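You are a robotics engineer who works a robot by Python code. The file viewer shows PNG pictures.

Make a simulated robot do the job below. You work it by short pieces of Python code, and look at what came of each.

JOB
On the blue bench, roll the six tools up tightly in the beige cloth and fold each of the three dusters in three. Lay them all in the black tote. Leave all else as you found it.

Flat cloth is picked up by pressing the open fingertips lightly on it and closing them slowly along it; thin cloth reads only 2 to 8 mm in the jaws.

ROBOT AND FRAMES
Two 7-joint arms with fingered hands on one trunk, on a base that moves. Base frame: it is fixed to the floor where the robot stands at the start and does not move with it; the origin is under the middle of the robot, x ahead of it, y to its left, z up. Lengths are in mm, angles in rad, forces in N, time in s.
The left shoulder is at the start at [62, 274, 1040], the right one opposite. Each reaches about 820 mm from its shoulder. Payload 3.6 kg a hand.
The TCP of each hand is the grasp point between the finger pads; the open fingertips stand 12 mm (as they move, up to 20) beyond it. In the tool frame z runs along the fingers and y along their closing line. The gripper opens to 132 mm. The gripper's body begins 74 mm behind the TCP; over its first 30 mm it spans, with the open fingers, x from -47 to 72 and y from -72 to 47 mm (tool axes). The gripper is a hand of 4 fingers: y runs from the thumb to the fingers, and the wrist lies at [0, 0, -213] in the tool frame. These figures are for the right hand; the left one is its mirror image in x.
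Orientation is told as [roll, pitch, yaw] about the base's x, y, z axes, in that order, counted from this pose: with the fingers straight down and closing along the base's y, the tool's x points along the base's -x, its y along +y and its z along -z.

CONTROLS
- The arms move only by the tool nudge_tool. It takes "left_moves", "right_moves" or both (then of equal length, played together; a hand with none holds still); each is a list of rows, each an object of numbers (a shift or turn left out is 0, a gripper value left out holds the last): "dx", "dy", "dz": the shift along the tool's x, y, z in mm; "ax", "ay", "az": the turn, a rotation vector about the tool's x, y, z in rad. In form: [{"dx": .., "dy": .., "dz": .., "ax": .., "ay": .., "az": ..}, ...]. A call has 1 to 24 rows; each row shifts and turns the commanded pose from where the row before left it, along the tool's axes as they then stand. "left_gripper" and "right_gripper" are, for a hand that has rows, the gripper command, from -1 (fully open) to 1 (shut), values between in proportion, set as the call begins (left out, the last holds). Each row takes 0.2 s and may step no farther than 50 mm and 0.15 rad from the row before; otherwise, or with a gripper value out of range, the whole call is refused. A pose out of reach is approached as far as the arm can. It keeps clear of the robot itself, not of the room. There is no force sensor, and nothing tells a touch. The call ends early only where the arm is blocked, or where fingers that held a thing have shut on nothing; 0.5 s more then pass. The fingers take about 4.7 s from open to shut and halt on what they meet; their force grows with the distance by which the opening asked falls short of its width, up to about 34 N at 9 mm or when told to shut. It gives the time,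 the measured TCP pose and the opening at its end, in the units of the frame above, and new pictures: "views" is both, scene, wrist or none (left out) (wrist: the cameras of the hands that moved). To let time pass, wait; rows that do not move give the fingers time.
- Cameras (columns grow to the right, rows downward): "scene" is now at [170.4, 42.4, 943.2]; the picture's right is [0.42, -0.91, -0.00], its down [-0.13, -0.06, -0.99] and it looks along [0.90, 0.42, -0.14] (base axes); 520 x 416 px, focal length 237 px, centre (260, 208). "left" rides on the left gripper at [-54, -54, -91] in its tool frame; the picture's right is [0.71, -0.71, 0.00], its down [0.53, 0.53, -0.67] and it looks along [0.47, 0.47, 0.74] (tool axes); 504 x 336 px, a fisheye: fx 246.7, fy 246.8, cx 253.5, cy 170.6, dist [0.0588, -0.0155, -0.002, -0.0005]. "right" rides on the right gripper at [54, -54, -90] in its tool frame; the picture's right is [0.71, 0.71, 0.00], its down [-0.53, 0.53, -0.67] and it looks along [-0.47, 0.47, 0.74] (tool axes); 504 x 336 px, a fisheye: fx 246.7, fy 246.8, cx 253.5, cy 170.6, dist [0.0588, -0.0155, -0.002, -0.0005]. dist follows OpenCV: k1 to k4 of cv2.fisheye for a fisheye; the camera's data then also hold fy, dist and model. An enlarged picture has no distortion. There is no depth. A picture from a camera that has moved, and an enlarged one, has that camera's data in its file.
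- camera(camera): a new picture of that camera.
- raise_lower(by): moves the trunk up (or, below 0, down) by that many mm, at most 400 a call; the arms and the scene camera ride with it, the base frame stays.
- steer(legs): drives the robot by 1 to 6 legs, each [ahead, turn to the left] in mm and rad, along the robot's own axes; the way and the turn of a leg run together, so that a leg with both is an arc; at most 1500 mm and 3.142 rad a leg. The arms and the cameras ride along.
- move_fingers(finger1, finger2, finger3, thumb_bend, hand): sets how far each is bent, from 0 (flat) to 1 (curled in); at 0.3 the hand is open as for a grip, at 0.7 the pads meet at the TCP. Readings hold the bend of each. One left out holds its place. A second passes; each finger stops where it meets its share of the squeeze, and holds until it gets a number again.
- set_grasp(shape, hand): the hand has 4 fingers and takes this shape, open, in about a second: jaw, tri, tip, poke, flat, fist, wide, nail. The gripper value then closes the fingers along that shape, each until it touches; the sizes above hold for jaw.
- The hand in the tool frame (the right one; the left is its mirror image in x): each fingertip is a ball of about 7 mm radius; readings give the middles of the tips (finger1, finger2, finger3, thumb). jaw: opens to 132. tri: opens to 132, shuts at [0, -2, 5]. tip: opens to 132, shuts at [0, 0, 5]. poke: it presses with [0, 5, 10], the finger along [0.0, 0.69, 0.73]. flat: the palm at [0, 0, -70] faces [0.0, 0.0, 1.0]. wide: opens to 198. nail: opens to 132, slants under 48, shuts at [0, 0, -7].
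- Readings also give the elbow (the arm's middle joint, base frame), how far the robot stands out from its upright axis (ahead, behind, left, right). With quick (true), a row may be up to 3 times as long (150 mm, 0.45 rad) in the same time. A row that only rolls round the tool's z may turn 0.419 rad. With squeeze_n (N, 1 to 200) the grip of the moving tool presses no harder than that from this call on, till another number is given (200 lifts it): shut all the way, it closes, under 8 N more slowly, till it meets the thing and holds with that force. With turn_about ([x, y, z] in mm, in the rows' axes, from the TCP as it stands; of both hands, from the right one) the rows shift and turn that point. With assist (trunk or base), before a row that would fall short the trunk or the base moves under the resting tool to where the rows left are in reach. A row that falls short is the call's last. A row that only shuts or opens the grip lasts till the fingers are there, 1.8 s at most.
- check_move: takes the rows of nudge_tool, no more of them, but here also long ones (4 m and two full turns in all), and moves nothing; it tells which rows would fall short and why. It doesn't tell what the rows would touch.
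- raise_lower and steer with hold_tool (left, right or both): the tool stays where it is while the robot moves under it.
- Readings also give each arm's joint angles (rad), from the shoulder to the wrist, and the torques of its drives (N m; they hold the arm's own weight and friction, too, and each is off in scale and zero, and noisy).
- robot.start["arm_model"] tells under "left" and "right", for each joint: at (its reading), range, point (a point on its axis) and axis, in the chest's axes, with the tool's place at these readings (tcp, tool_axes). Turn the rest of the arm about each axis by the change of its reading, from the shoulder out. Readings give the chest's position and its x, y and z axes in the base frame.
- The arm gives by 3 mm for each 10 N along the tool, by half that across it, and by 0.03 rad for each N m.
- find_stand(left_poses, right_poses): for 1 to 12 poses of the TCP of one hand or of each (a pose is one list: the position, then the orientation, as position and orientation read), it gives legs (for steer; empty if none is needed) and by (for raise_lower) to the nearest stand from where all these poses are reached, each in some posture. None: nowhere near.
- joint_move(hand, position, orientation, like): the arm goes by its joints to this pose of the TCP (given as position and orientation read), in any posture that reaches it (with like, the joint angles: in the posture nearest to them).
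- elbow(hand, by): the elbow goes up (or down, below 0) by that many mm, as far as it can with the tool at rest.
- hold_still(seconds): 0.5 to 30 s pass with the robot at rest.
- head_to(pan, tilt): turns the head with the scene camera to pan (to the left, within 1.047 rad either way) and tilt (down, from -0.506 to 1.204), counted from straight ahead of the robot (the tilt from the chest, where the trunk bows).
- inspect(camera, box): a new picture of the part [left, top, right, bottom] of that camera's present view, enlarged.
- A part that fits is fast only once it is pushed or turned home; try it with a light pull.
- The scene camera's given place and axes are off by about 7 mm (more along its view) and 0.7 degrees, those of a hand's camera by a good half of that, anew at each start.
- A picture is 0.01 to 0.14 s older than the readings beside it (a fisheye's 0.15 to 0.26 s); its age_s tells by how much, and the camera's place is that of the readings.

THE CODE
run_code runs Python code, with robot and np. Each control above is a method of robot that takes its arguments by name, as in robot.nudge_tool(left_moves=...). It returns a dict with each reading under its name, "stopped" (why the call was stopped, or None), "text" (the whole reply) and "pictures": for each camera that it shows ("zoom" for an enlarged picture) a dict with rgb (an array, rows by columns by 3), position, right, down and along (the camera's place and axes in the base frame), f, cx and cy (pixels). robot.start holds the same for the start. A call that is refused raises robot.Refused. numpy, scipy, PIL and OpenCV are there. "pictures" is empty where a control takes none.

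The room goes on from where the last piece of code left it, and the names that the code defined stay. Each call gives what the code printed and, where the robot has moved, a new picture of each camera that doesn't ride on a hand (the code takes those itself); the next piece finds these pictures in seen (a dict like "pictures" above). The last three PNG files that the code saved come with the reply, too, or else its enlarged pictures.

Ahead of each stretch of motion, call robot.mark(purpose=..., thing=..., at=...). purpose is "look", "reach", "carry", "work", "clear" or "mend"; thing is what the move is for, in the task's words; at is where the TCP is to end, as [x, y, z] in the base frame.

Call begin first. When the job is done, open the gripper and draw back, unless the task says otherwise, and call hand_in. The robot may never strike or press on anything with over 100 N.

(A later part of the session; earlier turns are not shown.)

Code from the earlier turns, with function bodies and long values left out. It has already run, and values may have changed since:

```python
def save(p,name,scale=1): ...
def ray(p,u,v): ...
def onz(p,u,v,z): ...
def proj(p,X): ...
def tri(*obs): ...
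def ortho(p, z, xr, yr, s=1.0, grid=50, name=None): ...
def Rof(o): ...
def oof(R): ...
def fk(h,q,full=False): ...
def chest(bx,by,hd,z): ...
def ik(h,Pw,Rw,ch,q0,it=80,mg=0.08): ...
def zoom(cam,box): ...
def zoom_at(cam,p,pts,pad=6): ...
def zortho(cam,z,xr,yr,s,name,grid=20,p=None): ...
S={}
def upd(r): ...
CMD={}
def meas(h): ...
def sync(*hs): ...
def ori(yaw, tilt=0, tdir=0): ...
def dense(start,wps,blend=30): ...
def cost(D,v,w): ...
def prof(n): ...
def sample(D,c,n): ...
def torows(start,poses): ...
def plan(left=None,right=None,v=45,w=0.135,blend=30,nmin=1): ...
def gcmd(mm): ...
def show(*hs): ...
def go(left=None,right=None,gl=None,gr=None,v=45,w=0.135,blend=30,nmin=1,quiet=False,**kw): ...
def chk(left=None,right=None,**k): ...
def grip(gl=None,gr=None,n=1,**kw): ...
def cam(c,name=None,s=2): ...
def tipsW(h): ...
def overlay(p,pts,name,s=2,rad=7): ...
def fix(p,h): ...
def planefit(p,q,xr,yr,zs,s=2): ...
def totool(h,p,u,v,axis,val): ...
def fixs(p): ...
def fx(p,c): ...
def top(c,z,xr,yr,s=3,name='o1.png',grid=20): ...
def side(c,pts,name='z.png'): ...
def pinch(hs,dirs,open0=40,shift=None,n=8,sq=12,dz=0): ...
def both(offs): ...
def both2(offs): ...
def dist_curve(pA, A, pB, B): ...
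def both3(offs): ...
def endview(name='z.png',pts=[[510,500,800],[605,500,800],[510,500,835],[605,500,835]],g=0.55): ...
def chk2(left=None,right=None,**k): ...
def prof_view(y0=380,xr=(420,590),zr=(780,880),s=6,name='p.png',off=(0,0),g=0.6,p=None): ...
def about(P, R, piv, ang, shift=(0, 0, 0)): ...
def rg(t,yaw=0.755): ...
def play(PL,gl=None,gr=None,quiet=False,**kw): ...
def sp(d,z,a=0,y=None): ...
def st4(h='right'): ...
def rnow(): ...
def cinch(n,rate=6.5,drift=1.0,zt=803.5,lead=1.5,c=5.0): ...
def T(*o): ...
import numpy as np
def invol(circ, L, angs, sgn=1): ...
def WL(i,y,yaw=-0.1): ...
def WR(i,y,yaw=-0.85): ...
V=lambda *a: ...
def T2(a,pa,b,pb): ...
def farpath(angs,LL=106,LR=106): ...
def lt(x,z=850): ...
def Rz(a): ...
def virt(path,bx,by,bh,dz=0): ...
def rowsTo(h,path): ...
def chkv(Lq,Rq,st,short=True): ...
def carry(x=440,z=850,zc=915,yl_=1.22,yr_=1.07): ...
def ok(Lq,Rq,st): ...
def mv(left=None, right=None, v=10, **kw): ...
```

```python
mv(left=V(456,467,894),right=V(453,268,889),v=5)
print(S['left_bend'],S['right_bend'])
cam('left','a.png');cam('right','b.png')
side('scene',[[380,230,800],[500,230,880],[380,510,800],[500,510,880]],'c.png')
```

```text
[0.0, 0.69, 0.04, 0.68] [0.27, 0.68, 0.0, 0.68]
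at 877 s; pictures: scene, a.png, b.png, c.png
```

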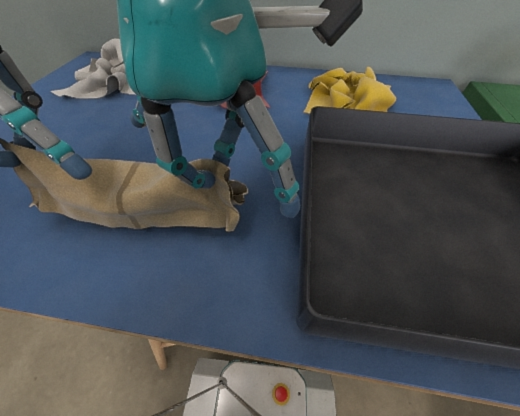

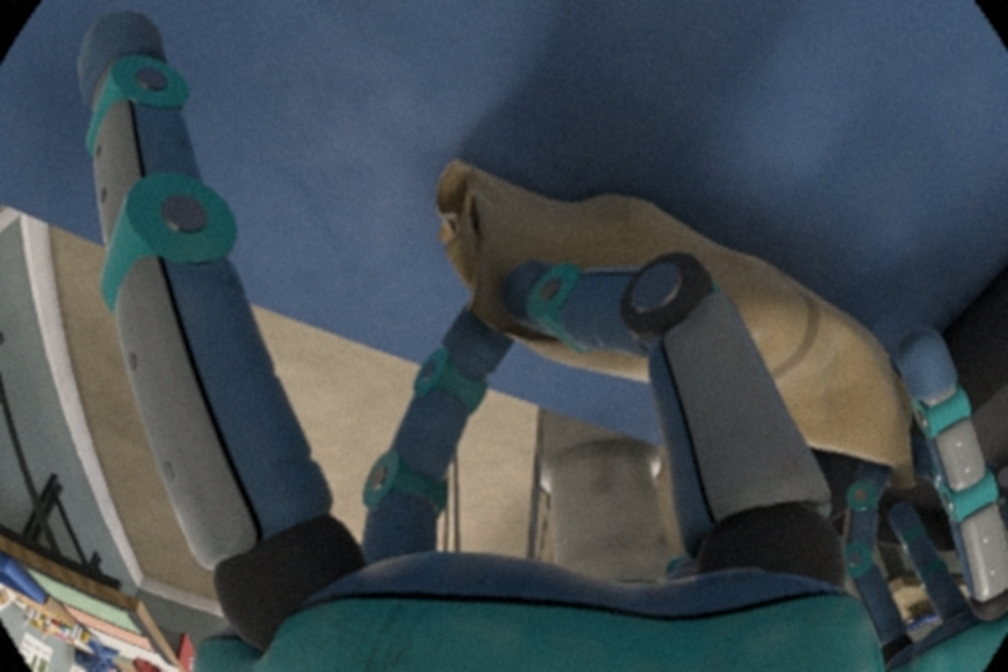

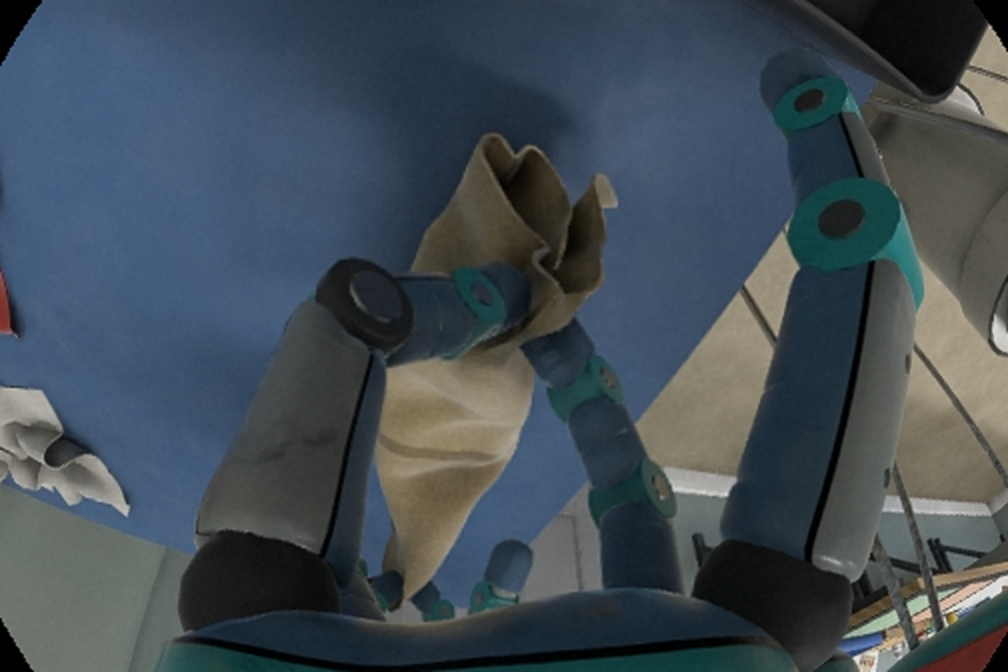

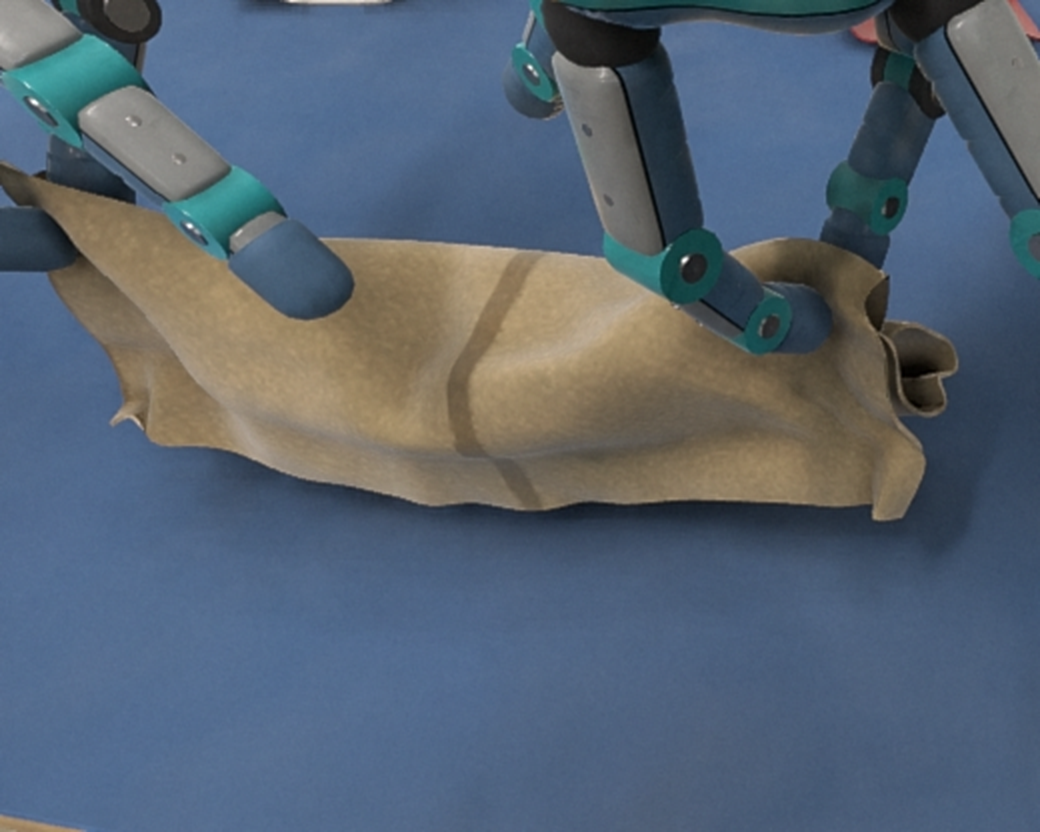

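```python
save(robot.inspect(camera='left',box=[170,70,330,200])['pictures']['zoom'],'a.png',2)
save(robot.inspect(camera='right',box=[200,60,360,200])['pictures']['zoom'],'b.png',2)
print(S['left_joint torques'] if 'left_joint torques' in S else [k for k in S])
```

```text
[8.75, 7.1, 4.61, 1.66, -0.15, 0.07, -0.18]
at 877 s; pictures: a.png, b.png
```

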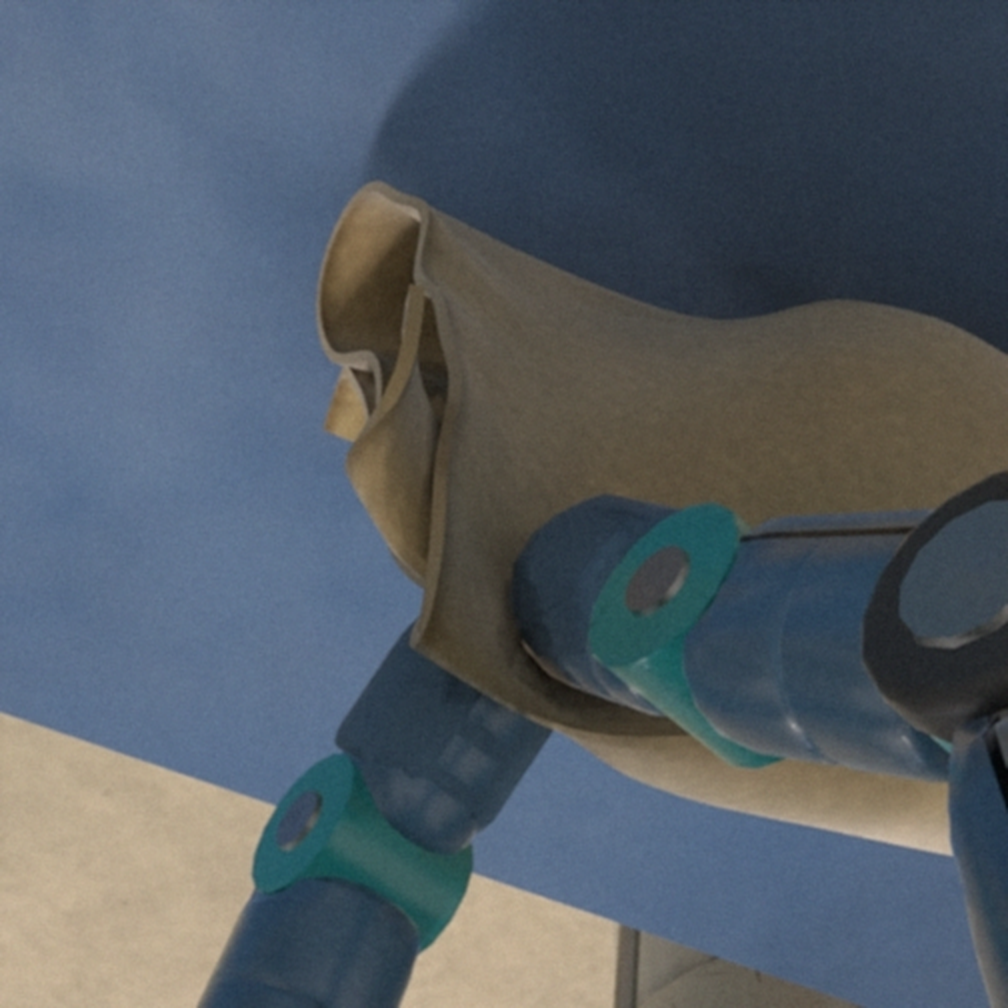

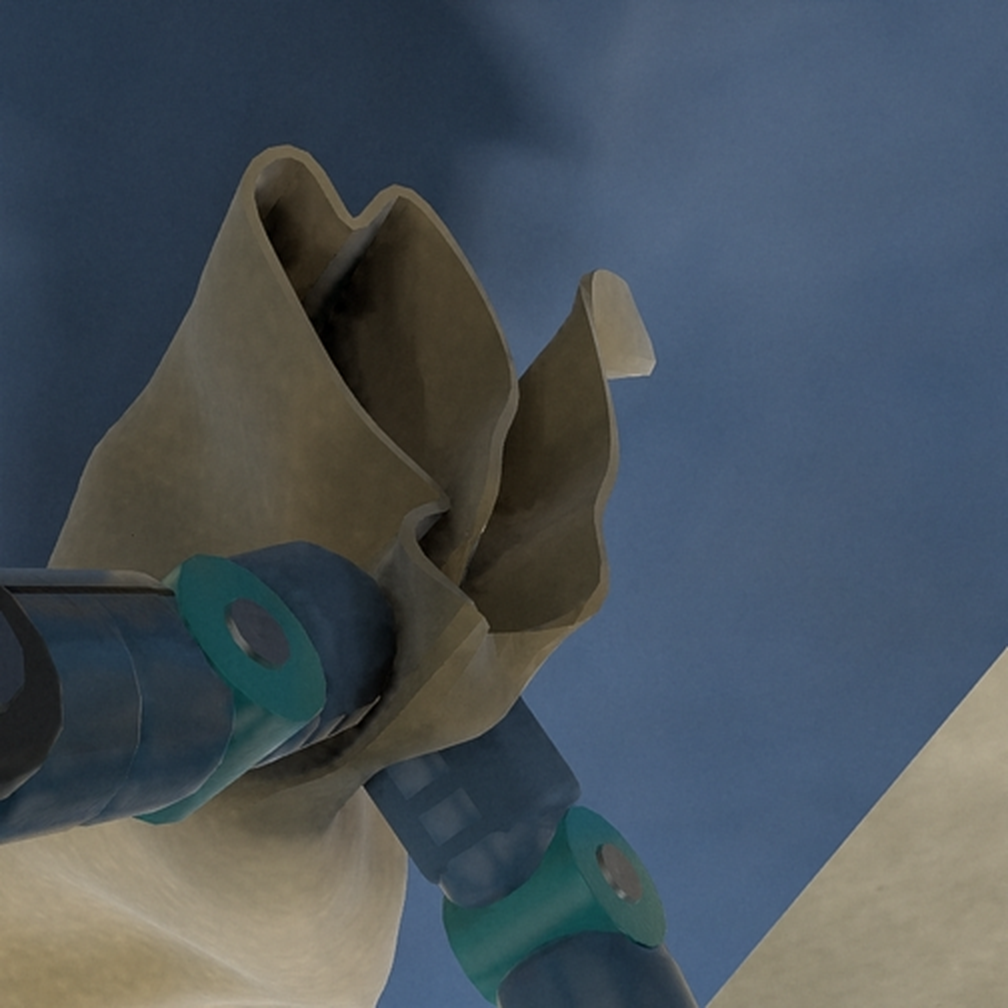

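```python
zr=fix(robot.inspect(camera='right',box=[200,60,360,200])['pictures']['zoom'],'right')
zl=fix(robot.inspect(camera='left',box=[170,70,330,200])['pictures']['zoom'],'left')
zs=side('scene',[[380,230,800],[500,230,880],[380,510,800],[500,510,880]],'c.png')
print(T2(zr,(650,373),zs,(905,517)))
print(T2(zr,(395,187),zs,(940,410)))
print(T2(zl,(328,432),zs,(112,424)))
dy=-346
for z in (950,965):
  print(z,chk2(left=[V(456,467,z),V(480,467+dy/2,z),V(490,467+dy,z),V(490,467+dy,880),V(440,467+dy,830)],right=[V(453,268,z-5),V(477,268+dy/2,z-5),V(487,268+dy,z-5),V(487,268+dy,875),V(437,268+dy,825)]))
```

```text
(array([419.4, 255.7, 830.8]), [3.5, 3.5])
(array([454.6, 247.4, 833.2]), [0.4, 0.4])
(array([427.2, 486.9, 831.7]), [3.0, 3.0])
950 every row is in reach
965 every row is in reach
at 877 s; pictures: scene, c.png
```

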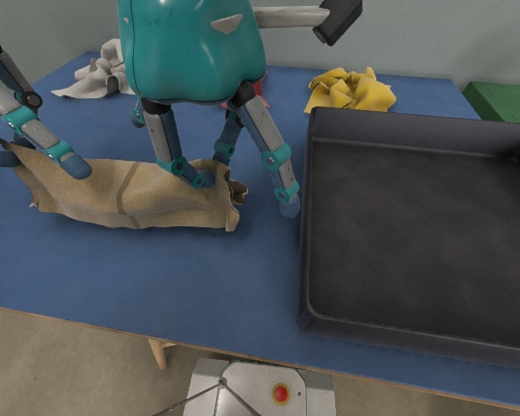

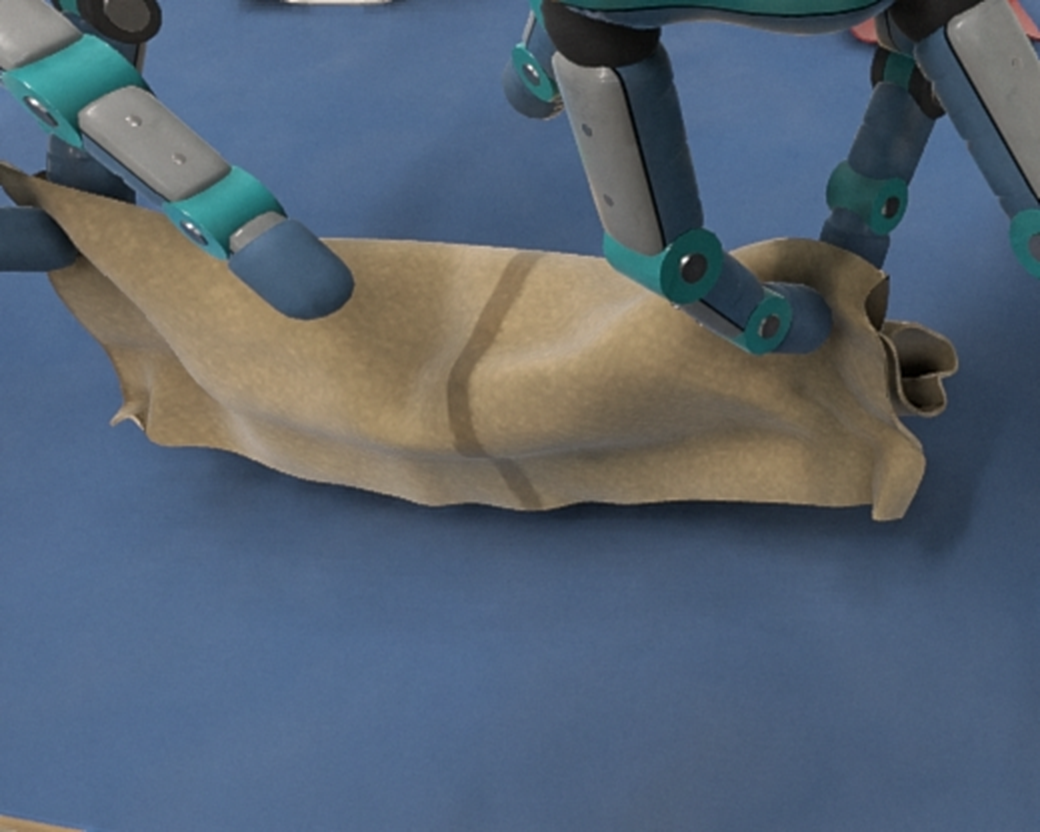

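```python
def gof(left=None,right=None,v=45,w=0.135,blend=30,nmin=1):
    # smooth path, finger mode: no gripper value is sent
    PL=plan(left,right,v,w,blend,nmin); n=len(next(iter(PL.values())))
    for i in range(0,n,24):
        out={}
        for h in PL:
            seg=PL[h][i:i+24]; out[h+'_moves']=torows(CMD[h],seg); CMD[h]=seg[-1]
        r=robot.nudge_tool(**out); upd(r)
        if r['stopped']: print('STOPPED',r['stopped']); sync(); return r
    for h in PL:
        e=np.linalg.norm(meas(h)[0]-CMD[h][0])
        if e>9: print('SHORT',h,e); sync(h)
    return r
upd(robot.move_fingers(finger1=0.0,hand='right'))
print(S['right_bend'])
robot.mark(purpose='carry',thing='tool roll',at=[478,120,920])
gof(left=[V(458,467,962),V(478,467-347,962)],right=[V(455,268,957),V(475,268-347,957)],v=24,blend=30)
show(); print(S['left_bend'],S['right_bend'])
cam('left','a.png');cam('right','b.png');cam('scene','c.png')
```

```text
[0.0, 0.68, 0.0, 0.68]
left [477.6 118.5 961.9] err [-0.4 -1.5 -0.1] ori [-0.003, -0.002, 1.22] w 84.2 q [ 1.48  0.12 -1.19  1.53 -1.74  1.66  1.3 ]
right [474.3 -79.7 956.1] err [-0.7 -0.7 -0.9] ori [0.0, -0.002, 1.071] w 84.4 q [ 1.12  1.32 -1.12  2.28  1.52 -1.47 -1.43]
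[0.0, 0.69, 0.04, 0.68] [0.0, 0.68, 0.0, 0.68]
at 883 s; pictures: scene, a.png, b.png, c.png
```

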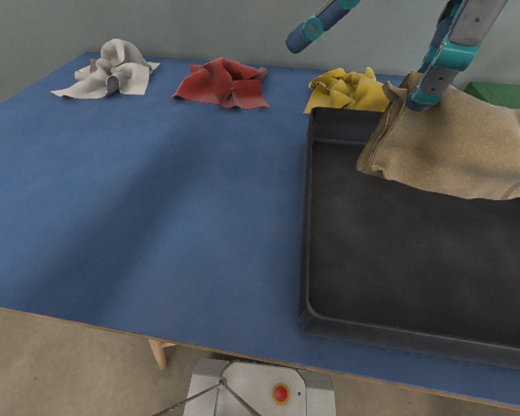

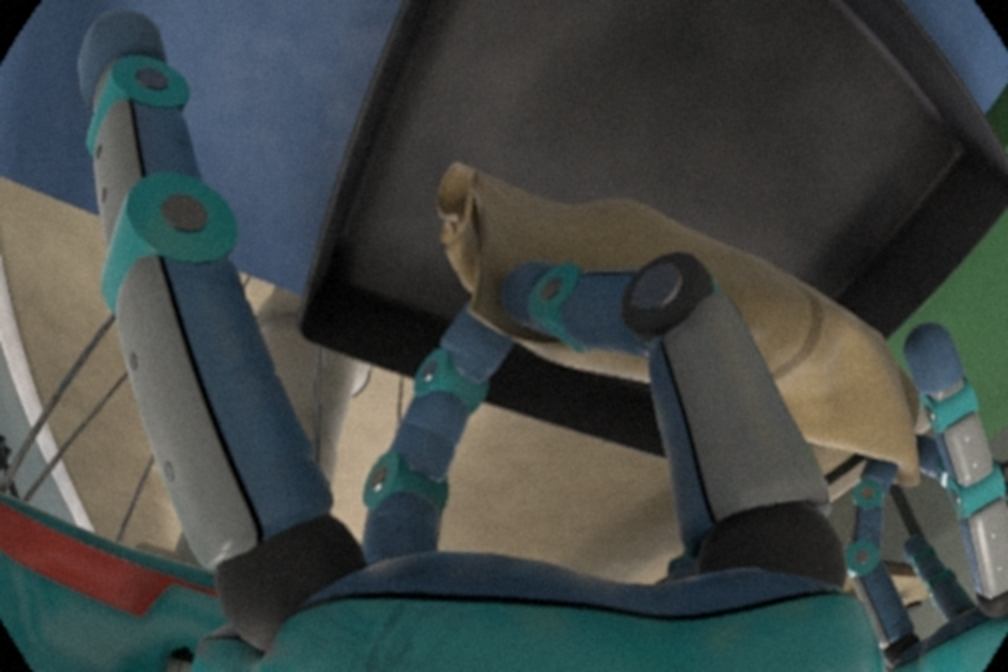

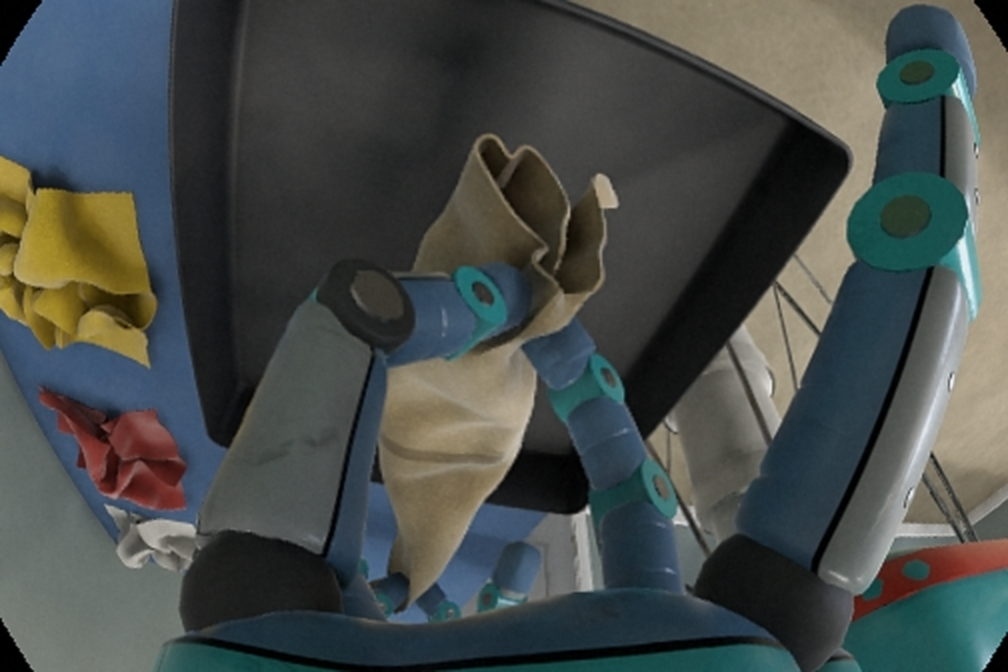

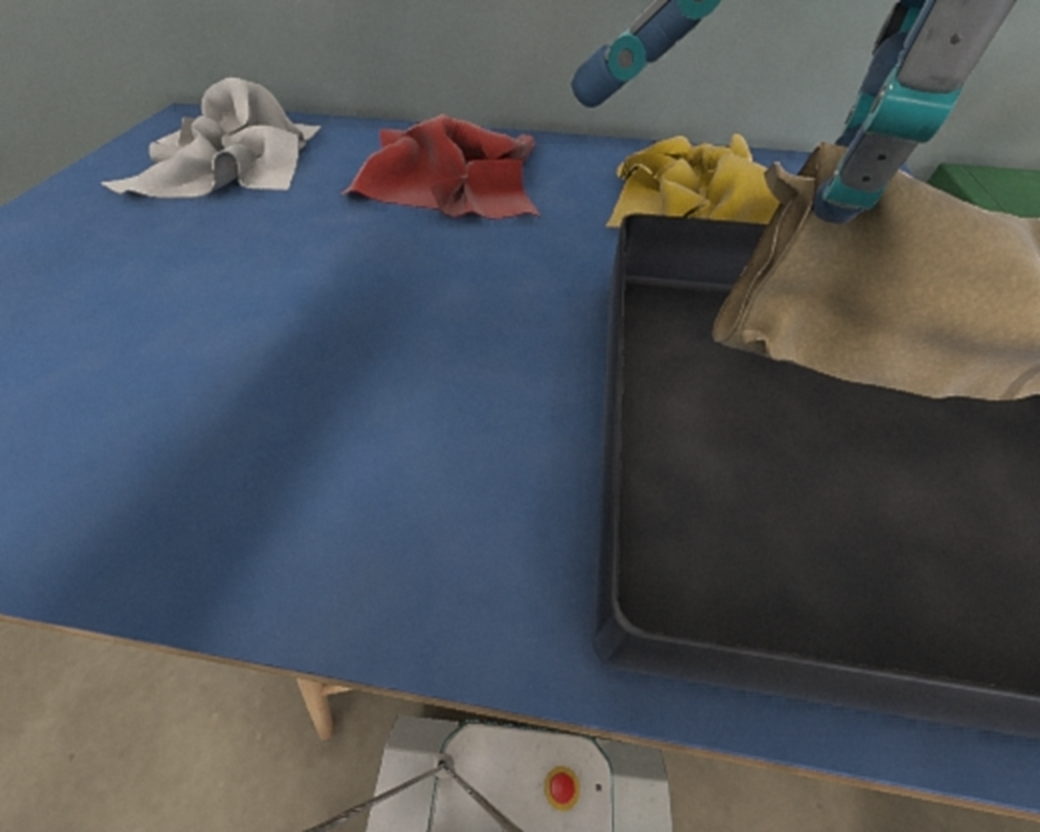

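```python
robot.mark(purpose='look',thing='black tote')
upd(robot.head_to(pan=-0.45,tilt=0.9))
top('left',858,(300,660),(-180,220),2.2,'a.png',20)
top('right',854,(300,660),(-180,220),2.2,'b.png',20)
cam('scene','c.png')
```

```text
at 884 s; pictures: scene, a.png, b.png, c.png
```

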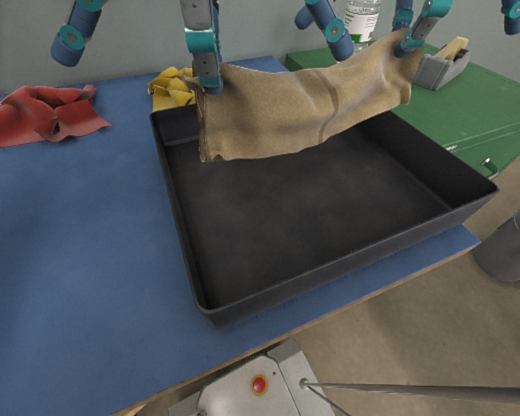

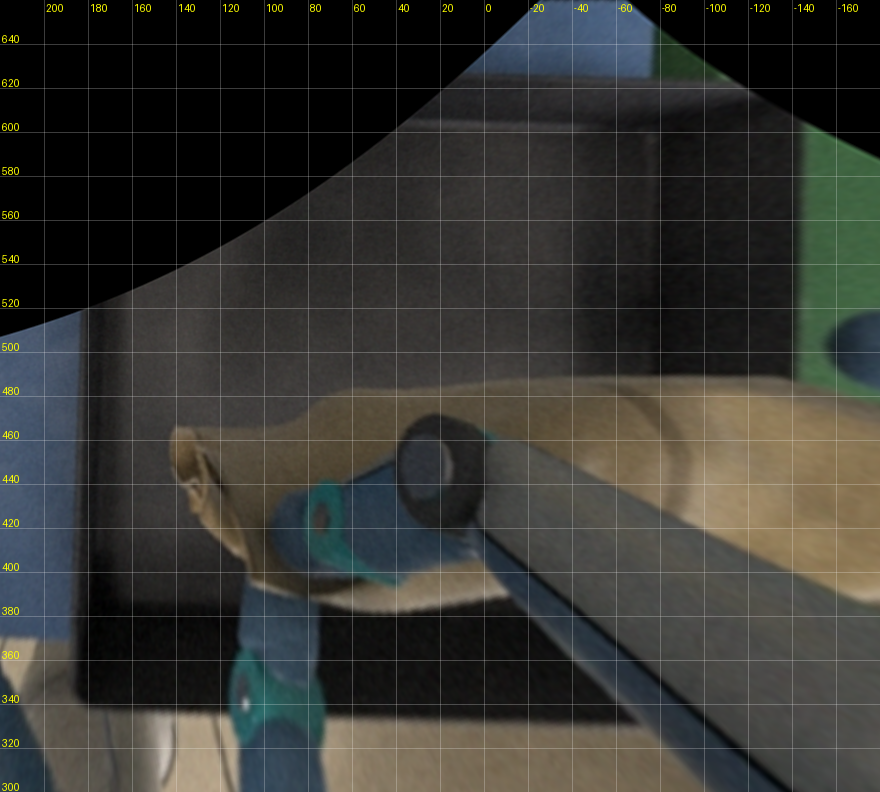

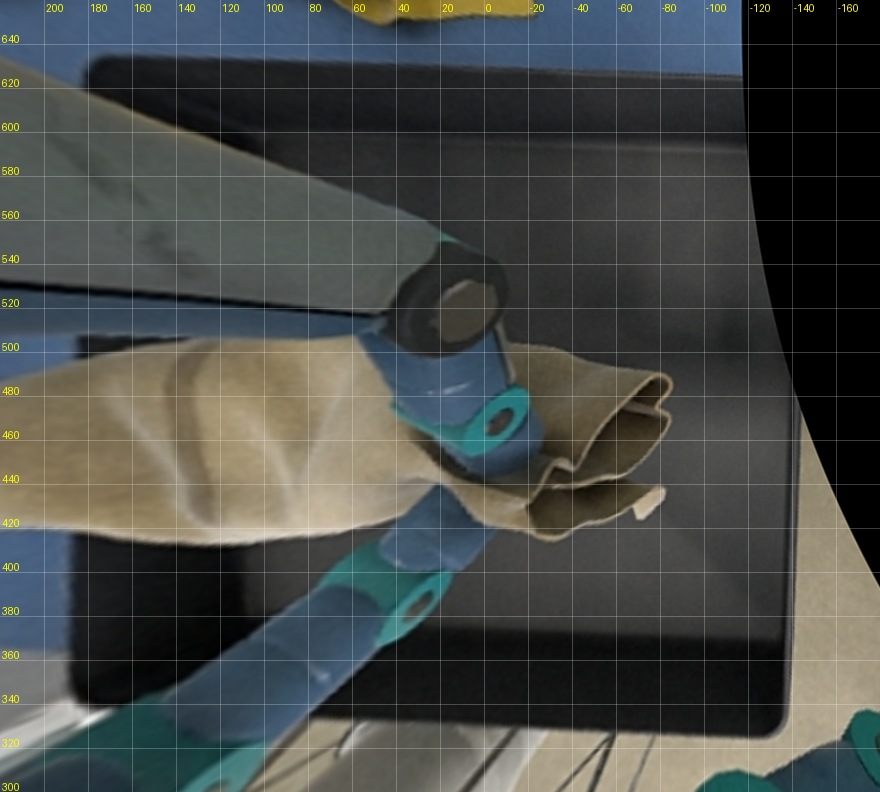

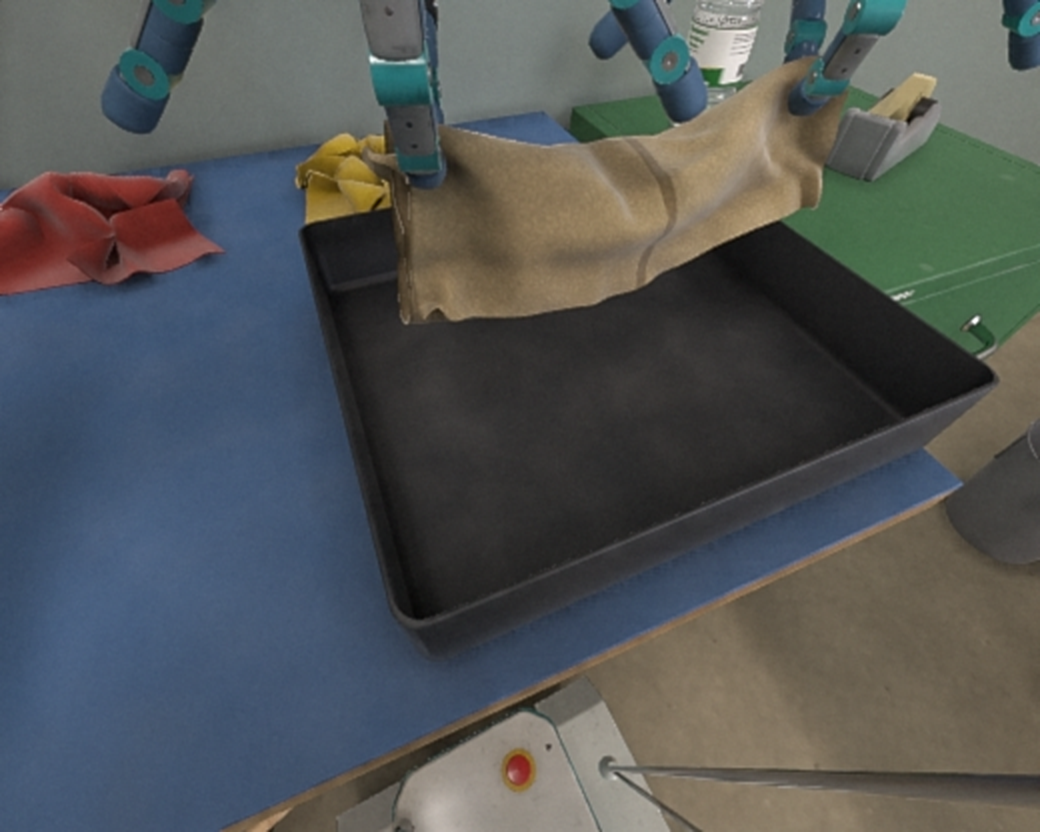

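```python
robot.mark(purpose='carry',thing='tool roll',at=[476,123,884])
gof(left=[V(476,123,884)],right=[V(470,-76,879)],v=16)
show()
cam('left','a.png');cam('right','b.png');side('scene',[[400,160,800],[500,160,880],[400,-110,800],[500,-110,880]],'c.png')
```

```text
left [476.5 121.9 884.4] err [ 0.5 -1.1  0.4] ori [-0.005, -0.002, 1.222] w 84.2 q [ 1.36  0.1  -1.32  1.49 -1.85  1.55  1.28]
right [469.3 -76.3 878. ] err [-0.7 -0.3 -1. ] ori [-0.002, 0.0, 1.073] w 84.4 q [ 1.    1.24 -1.25  2.24  1.3  -1.36 -1.41]
at 889 s; pictures: scene, a.png, b.png, c.png
```

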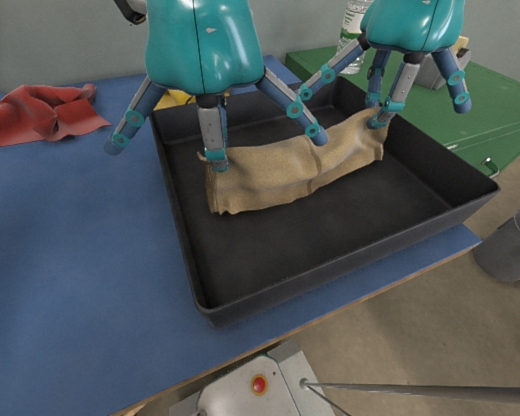

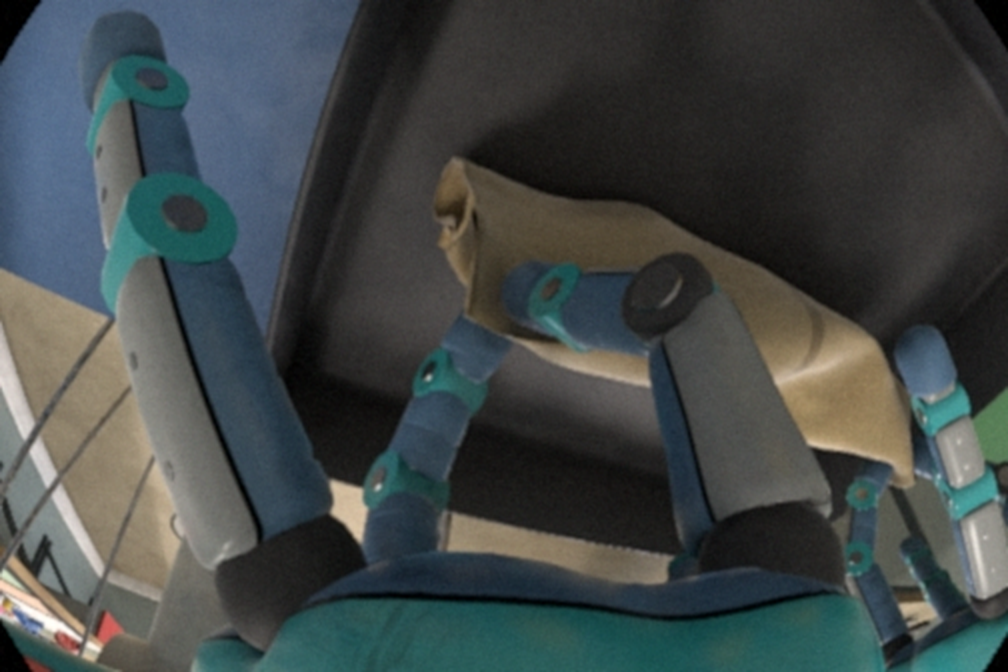

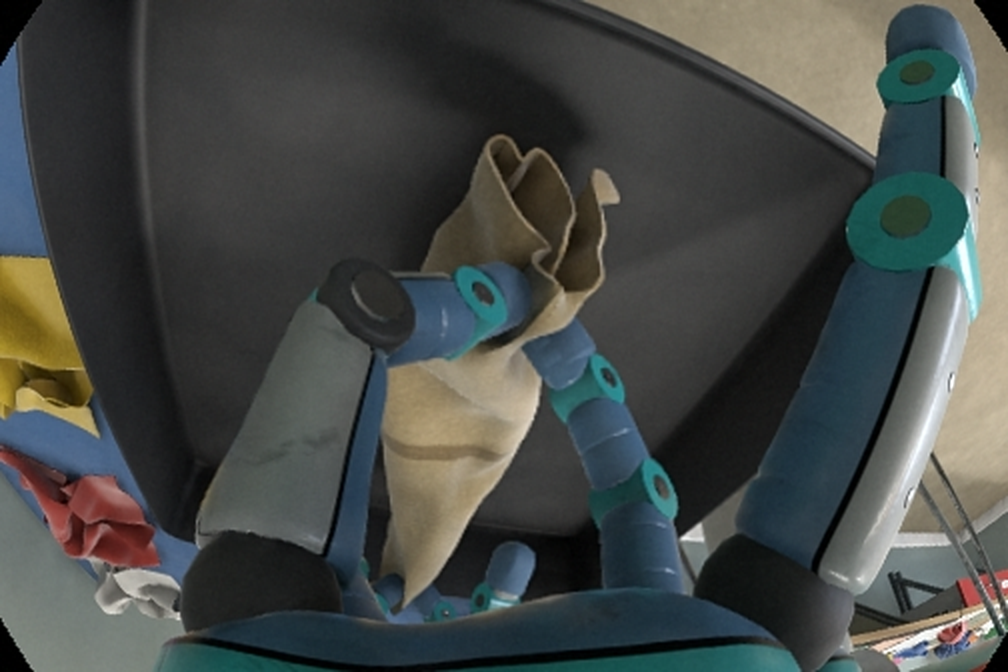

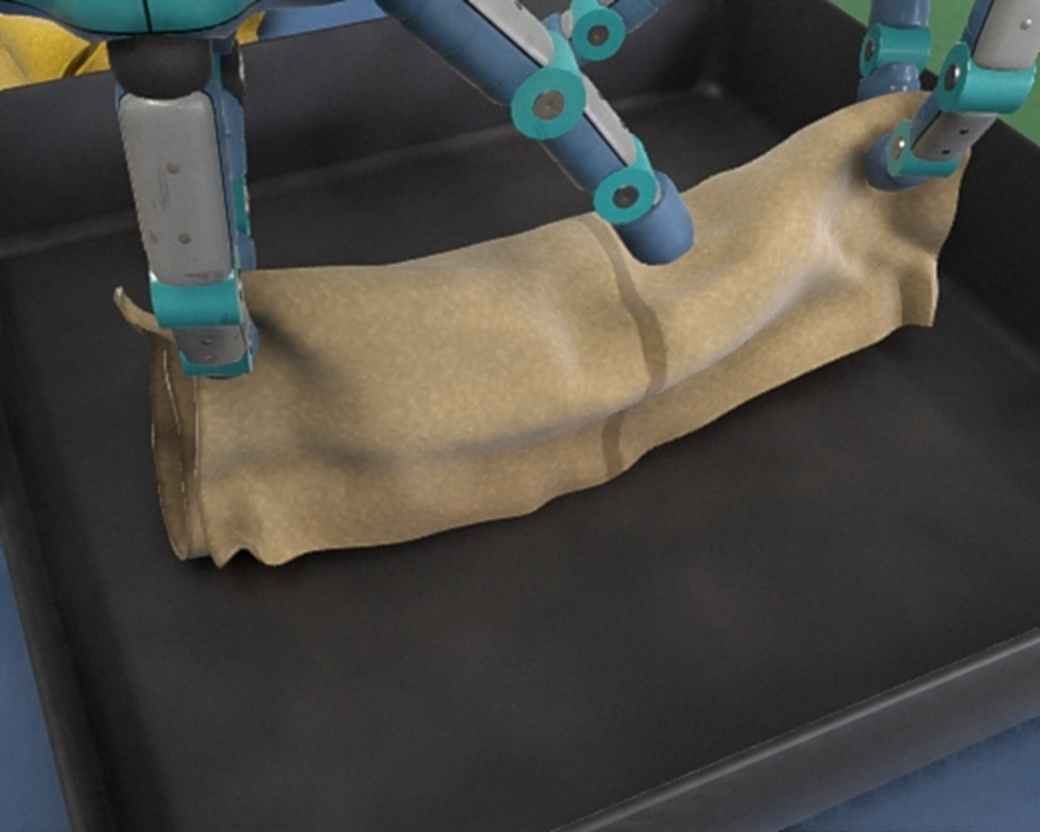

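```python
robot.mark(purpose='carry',thing='tool roll',at=[434,124,862])
gof(left=[V(455,123,879),V(434,124,864)],right=[V(449,-76,874),V(428,-76,859)],v=8,blend=15)
show()
cam('left','a.png');cam('right','b.png');side('scene',[[380,160,800],[500,160,880],[380,-110,800],[500,-110,880]],'c.png')
```

```text
left [434.8 122.6 864.4] err [ 0.8 -1.4  0.4] ori [-0.005, -0.004, 1.222] w 84.2 q [ 1.32  0.08 -1.37  1.6  -1.9   1.54  1.41]
right [427.9 -76.4 858. ] err [-0.1 -0.4 -1. ] ori [0.0, 0.0, 1.073] w 84.4 q [ 0.92  1.26 -1.29  2.36  1.19 -1.34 -1.31]
at 893 s; pictures: scene, a.png, b.png, c.png
```

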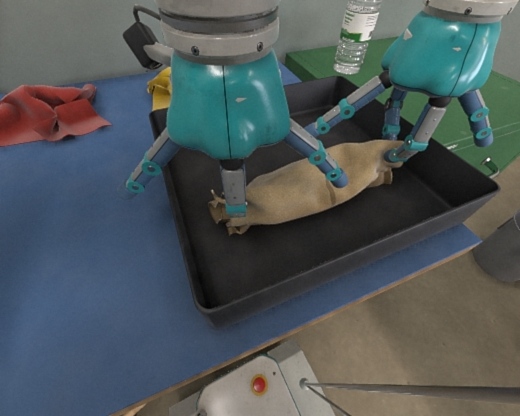

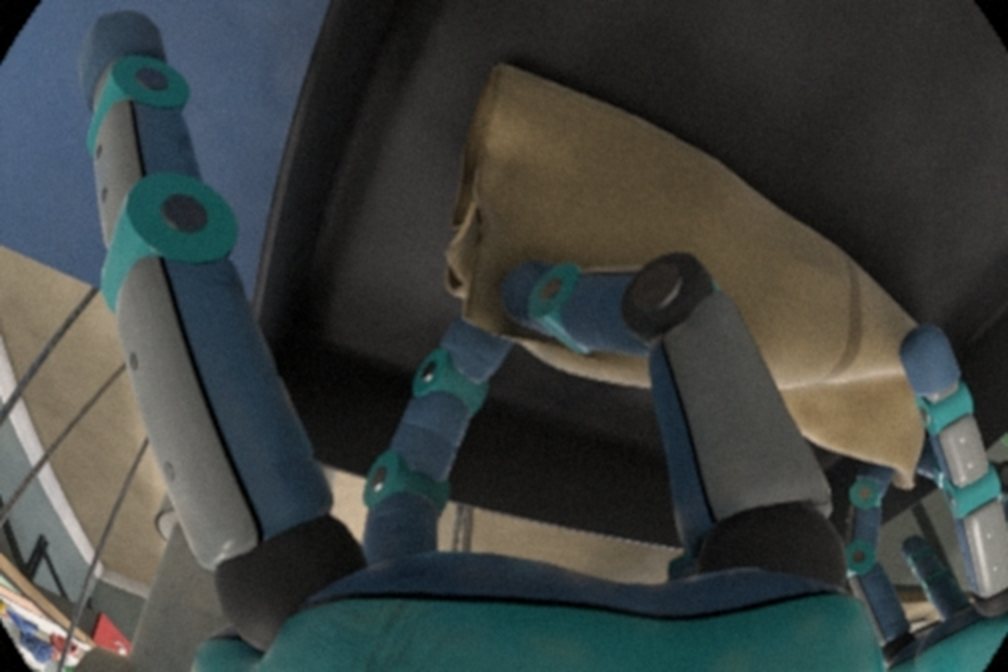

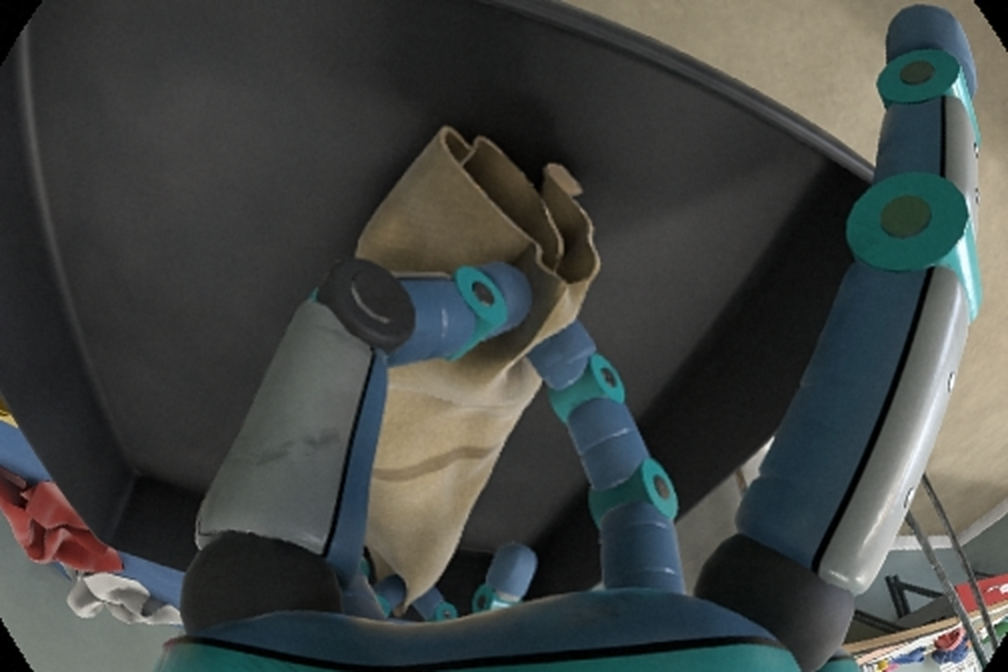

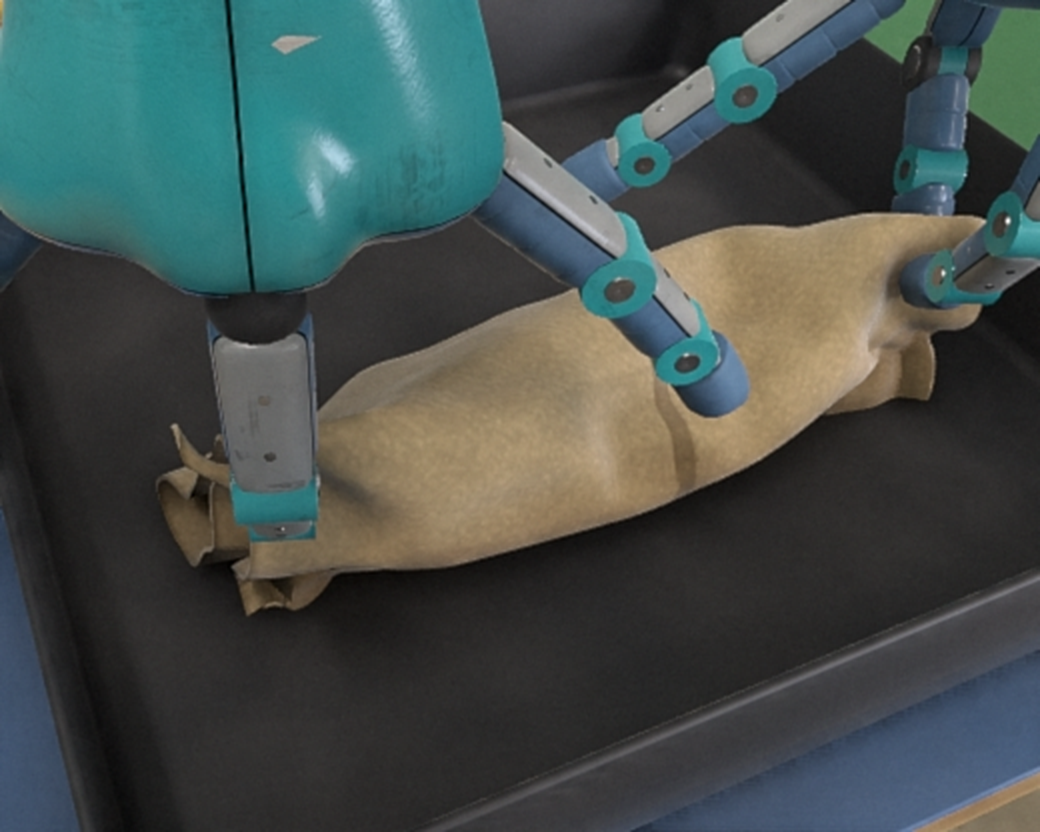

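```python
robot.mark(purpose='carry',thing='tool roll',at=[409,127,839])
gof(left=[V(419,125,853),V(409,127,839)],right=[V(413,-77,849),V(404,-79,838)],v=7,blend=10)
show(); print(S['left_bend'],S['right_bend'])
cam('left','a.png');cam('right','b.png');side('scene',[[380,160,800],[500,160,880],[380,-110,800],[500,-110,880]],'c.png')
```

```text
left [409.  125.  839.1] err [ 0.  -2.   0.1] ori [-0.005, -0.004, 1.222] w 84.2 q [ 1.27  0.06 -1.43  1.64 -1.95  1.51  1.48]
right [403.2 -79.1 837.3] err [-0.8 -0.1 -0.7] ori [0.002, 0.0, 1.066] w 84.4 q [ 0.85  1.26 -1.33  2.4   1.08 -1.32 -1.26]
[0.0, 0.69, 0.04, 0.68] [0.0, 0.68, 0.0, 0.68]
at 895 s; pictures: scene, a.png, b.png, c.png
```

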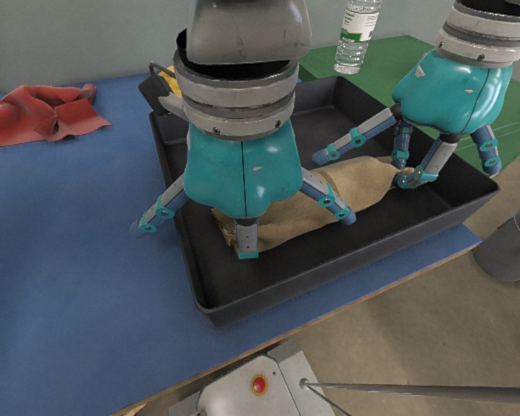

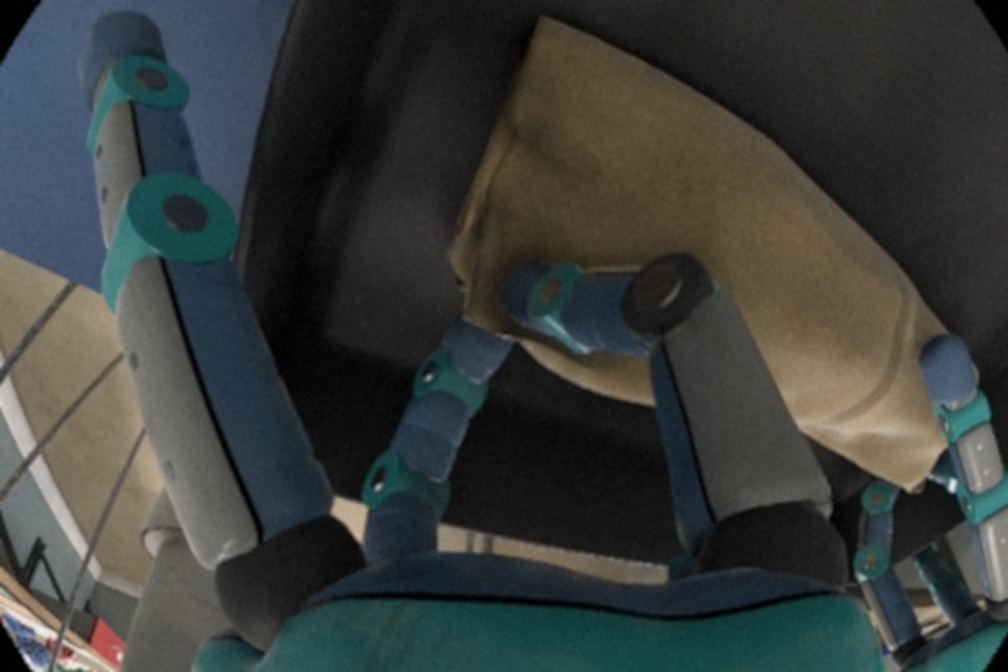

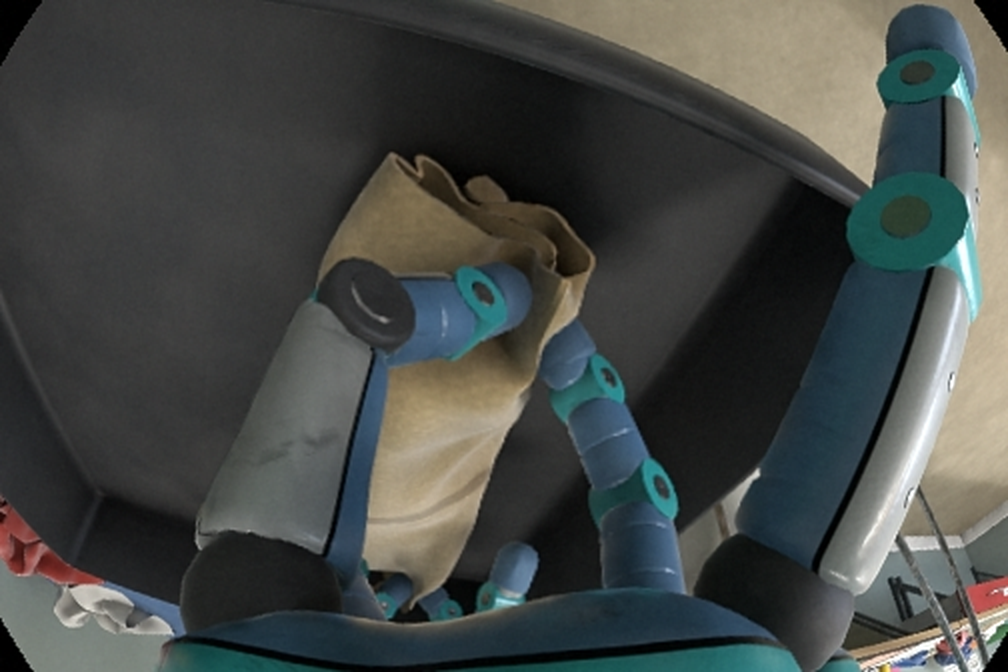

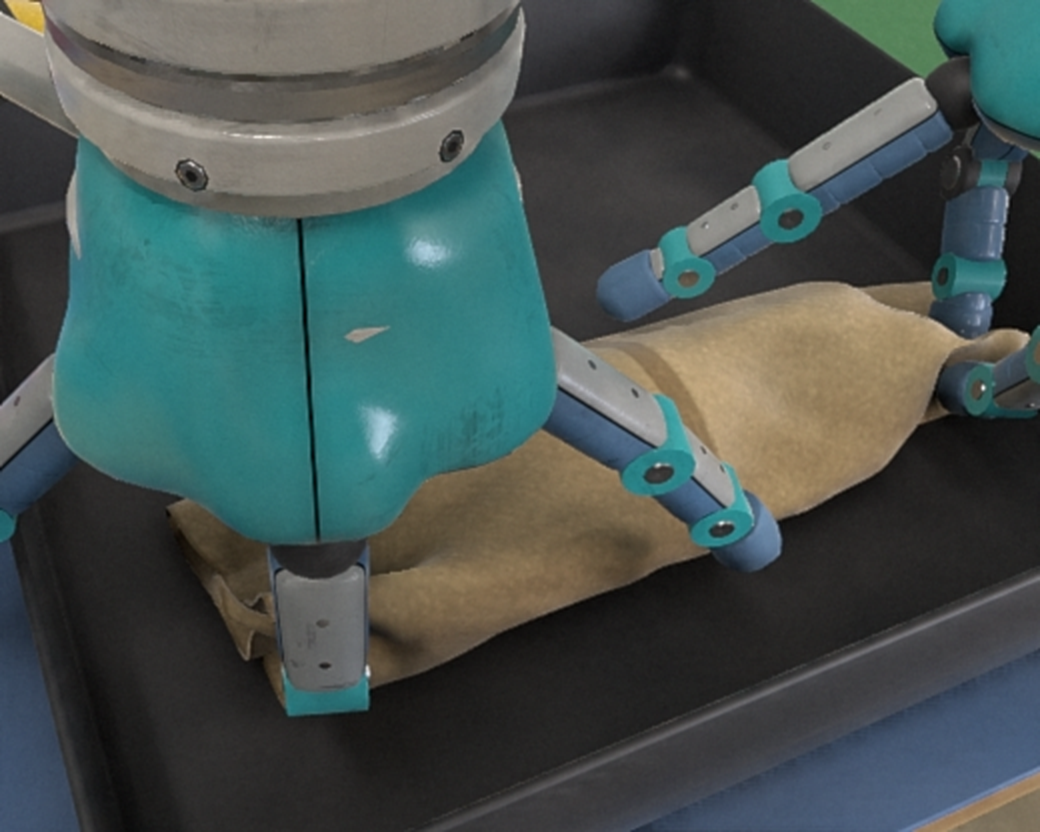

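```python
robot.mark(purpose='clear',thing='tool roll',at=[420,135,920])
upd(robot.move_fingers(finger2=0.6,thumb_bend=0.6,hand='left'))
upd(robot.move_fingers(finger2=0.6,thumb_bend=0.6,hand='right'))
print(S['left_bend'],S['right_bend'])
gof(left=[V(409,129,870),V(420,135,925)],right=[V(404,-81,870),V(415,-81,925)],v=14,blend=15)
show()
cam('left','a.png');cam('right','b.png');side('scene',[[380,160,800],[500,160,840],[380,-110,800],[500,-110,840]],'c.png')
```

```text
[0.0, 0.6, 0.04, 0.6] [0.0, 0.6, 0.0, 0.6]
left [420.2 134.1 925.6] err [ 0.2 -0.9  0.6] ori [-0.005, -0.003, 1.222] w 87.2 q [ 1.4   0.13 -1.27  1.75 -1.8   1.64  1.5 ]
right [414.4 -81.5 924.9] err [-0.6 -0.5 -0.1] ori [0.002, -0.002, 1.072] w 87.6 q [ 1.02  1.38 -1.18  2.48  1.39 -1.4  -1.3 ]
at 899 s; pictures: scene, a.png, b.png, c.png
```

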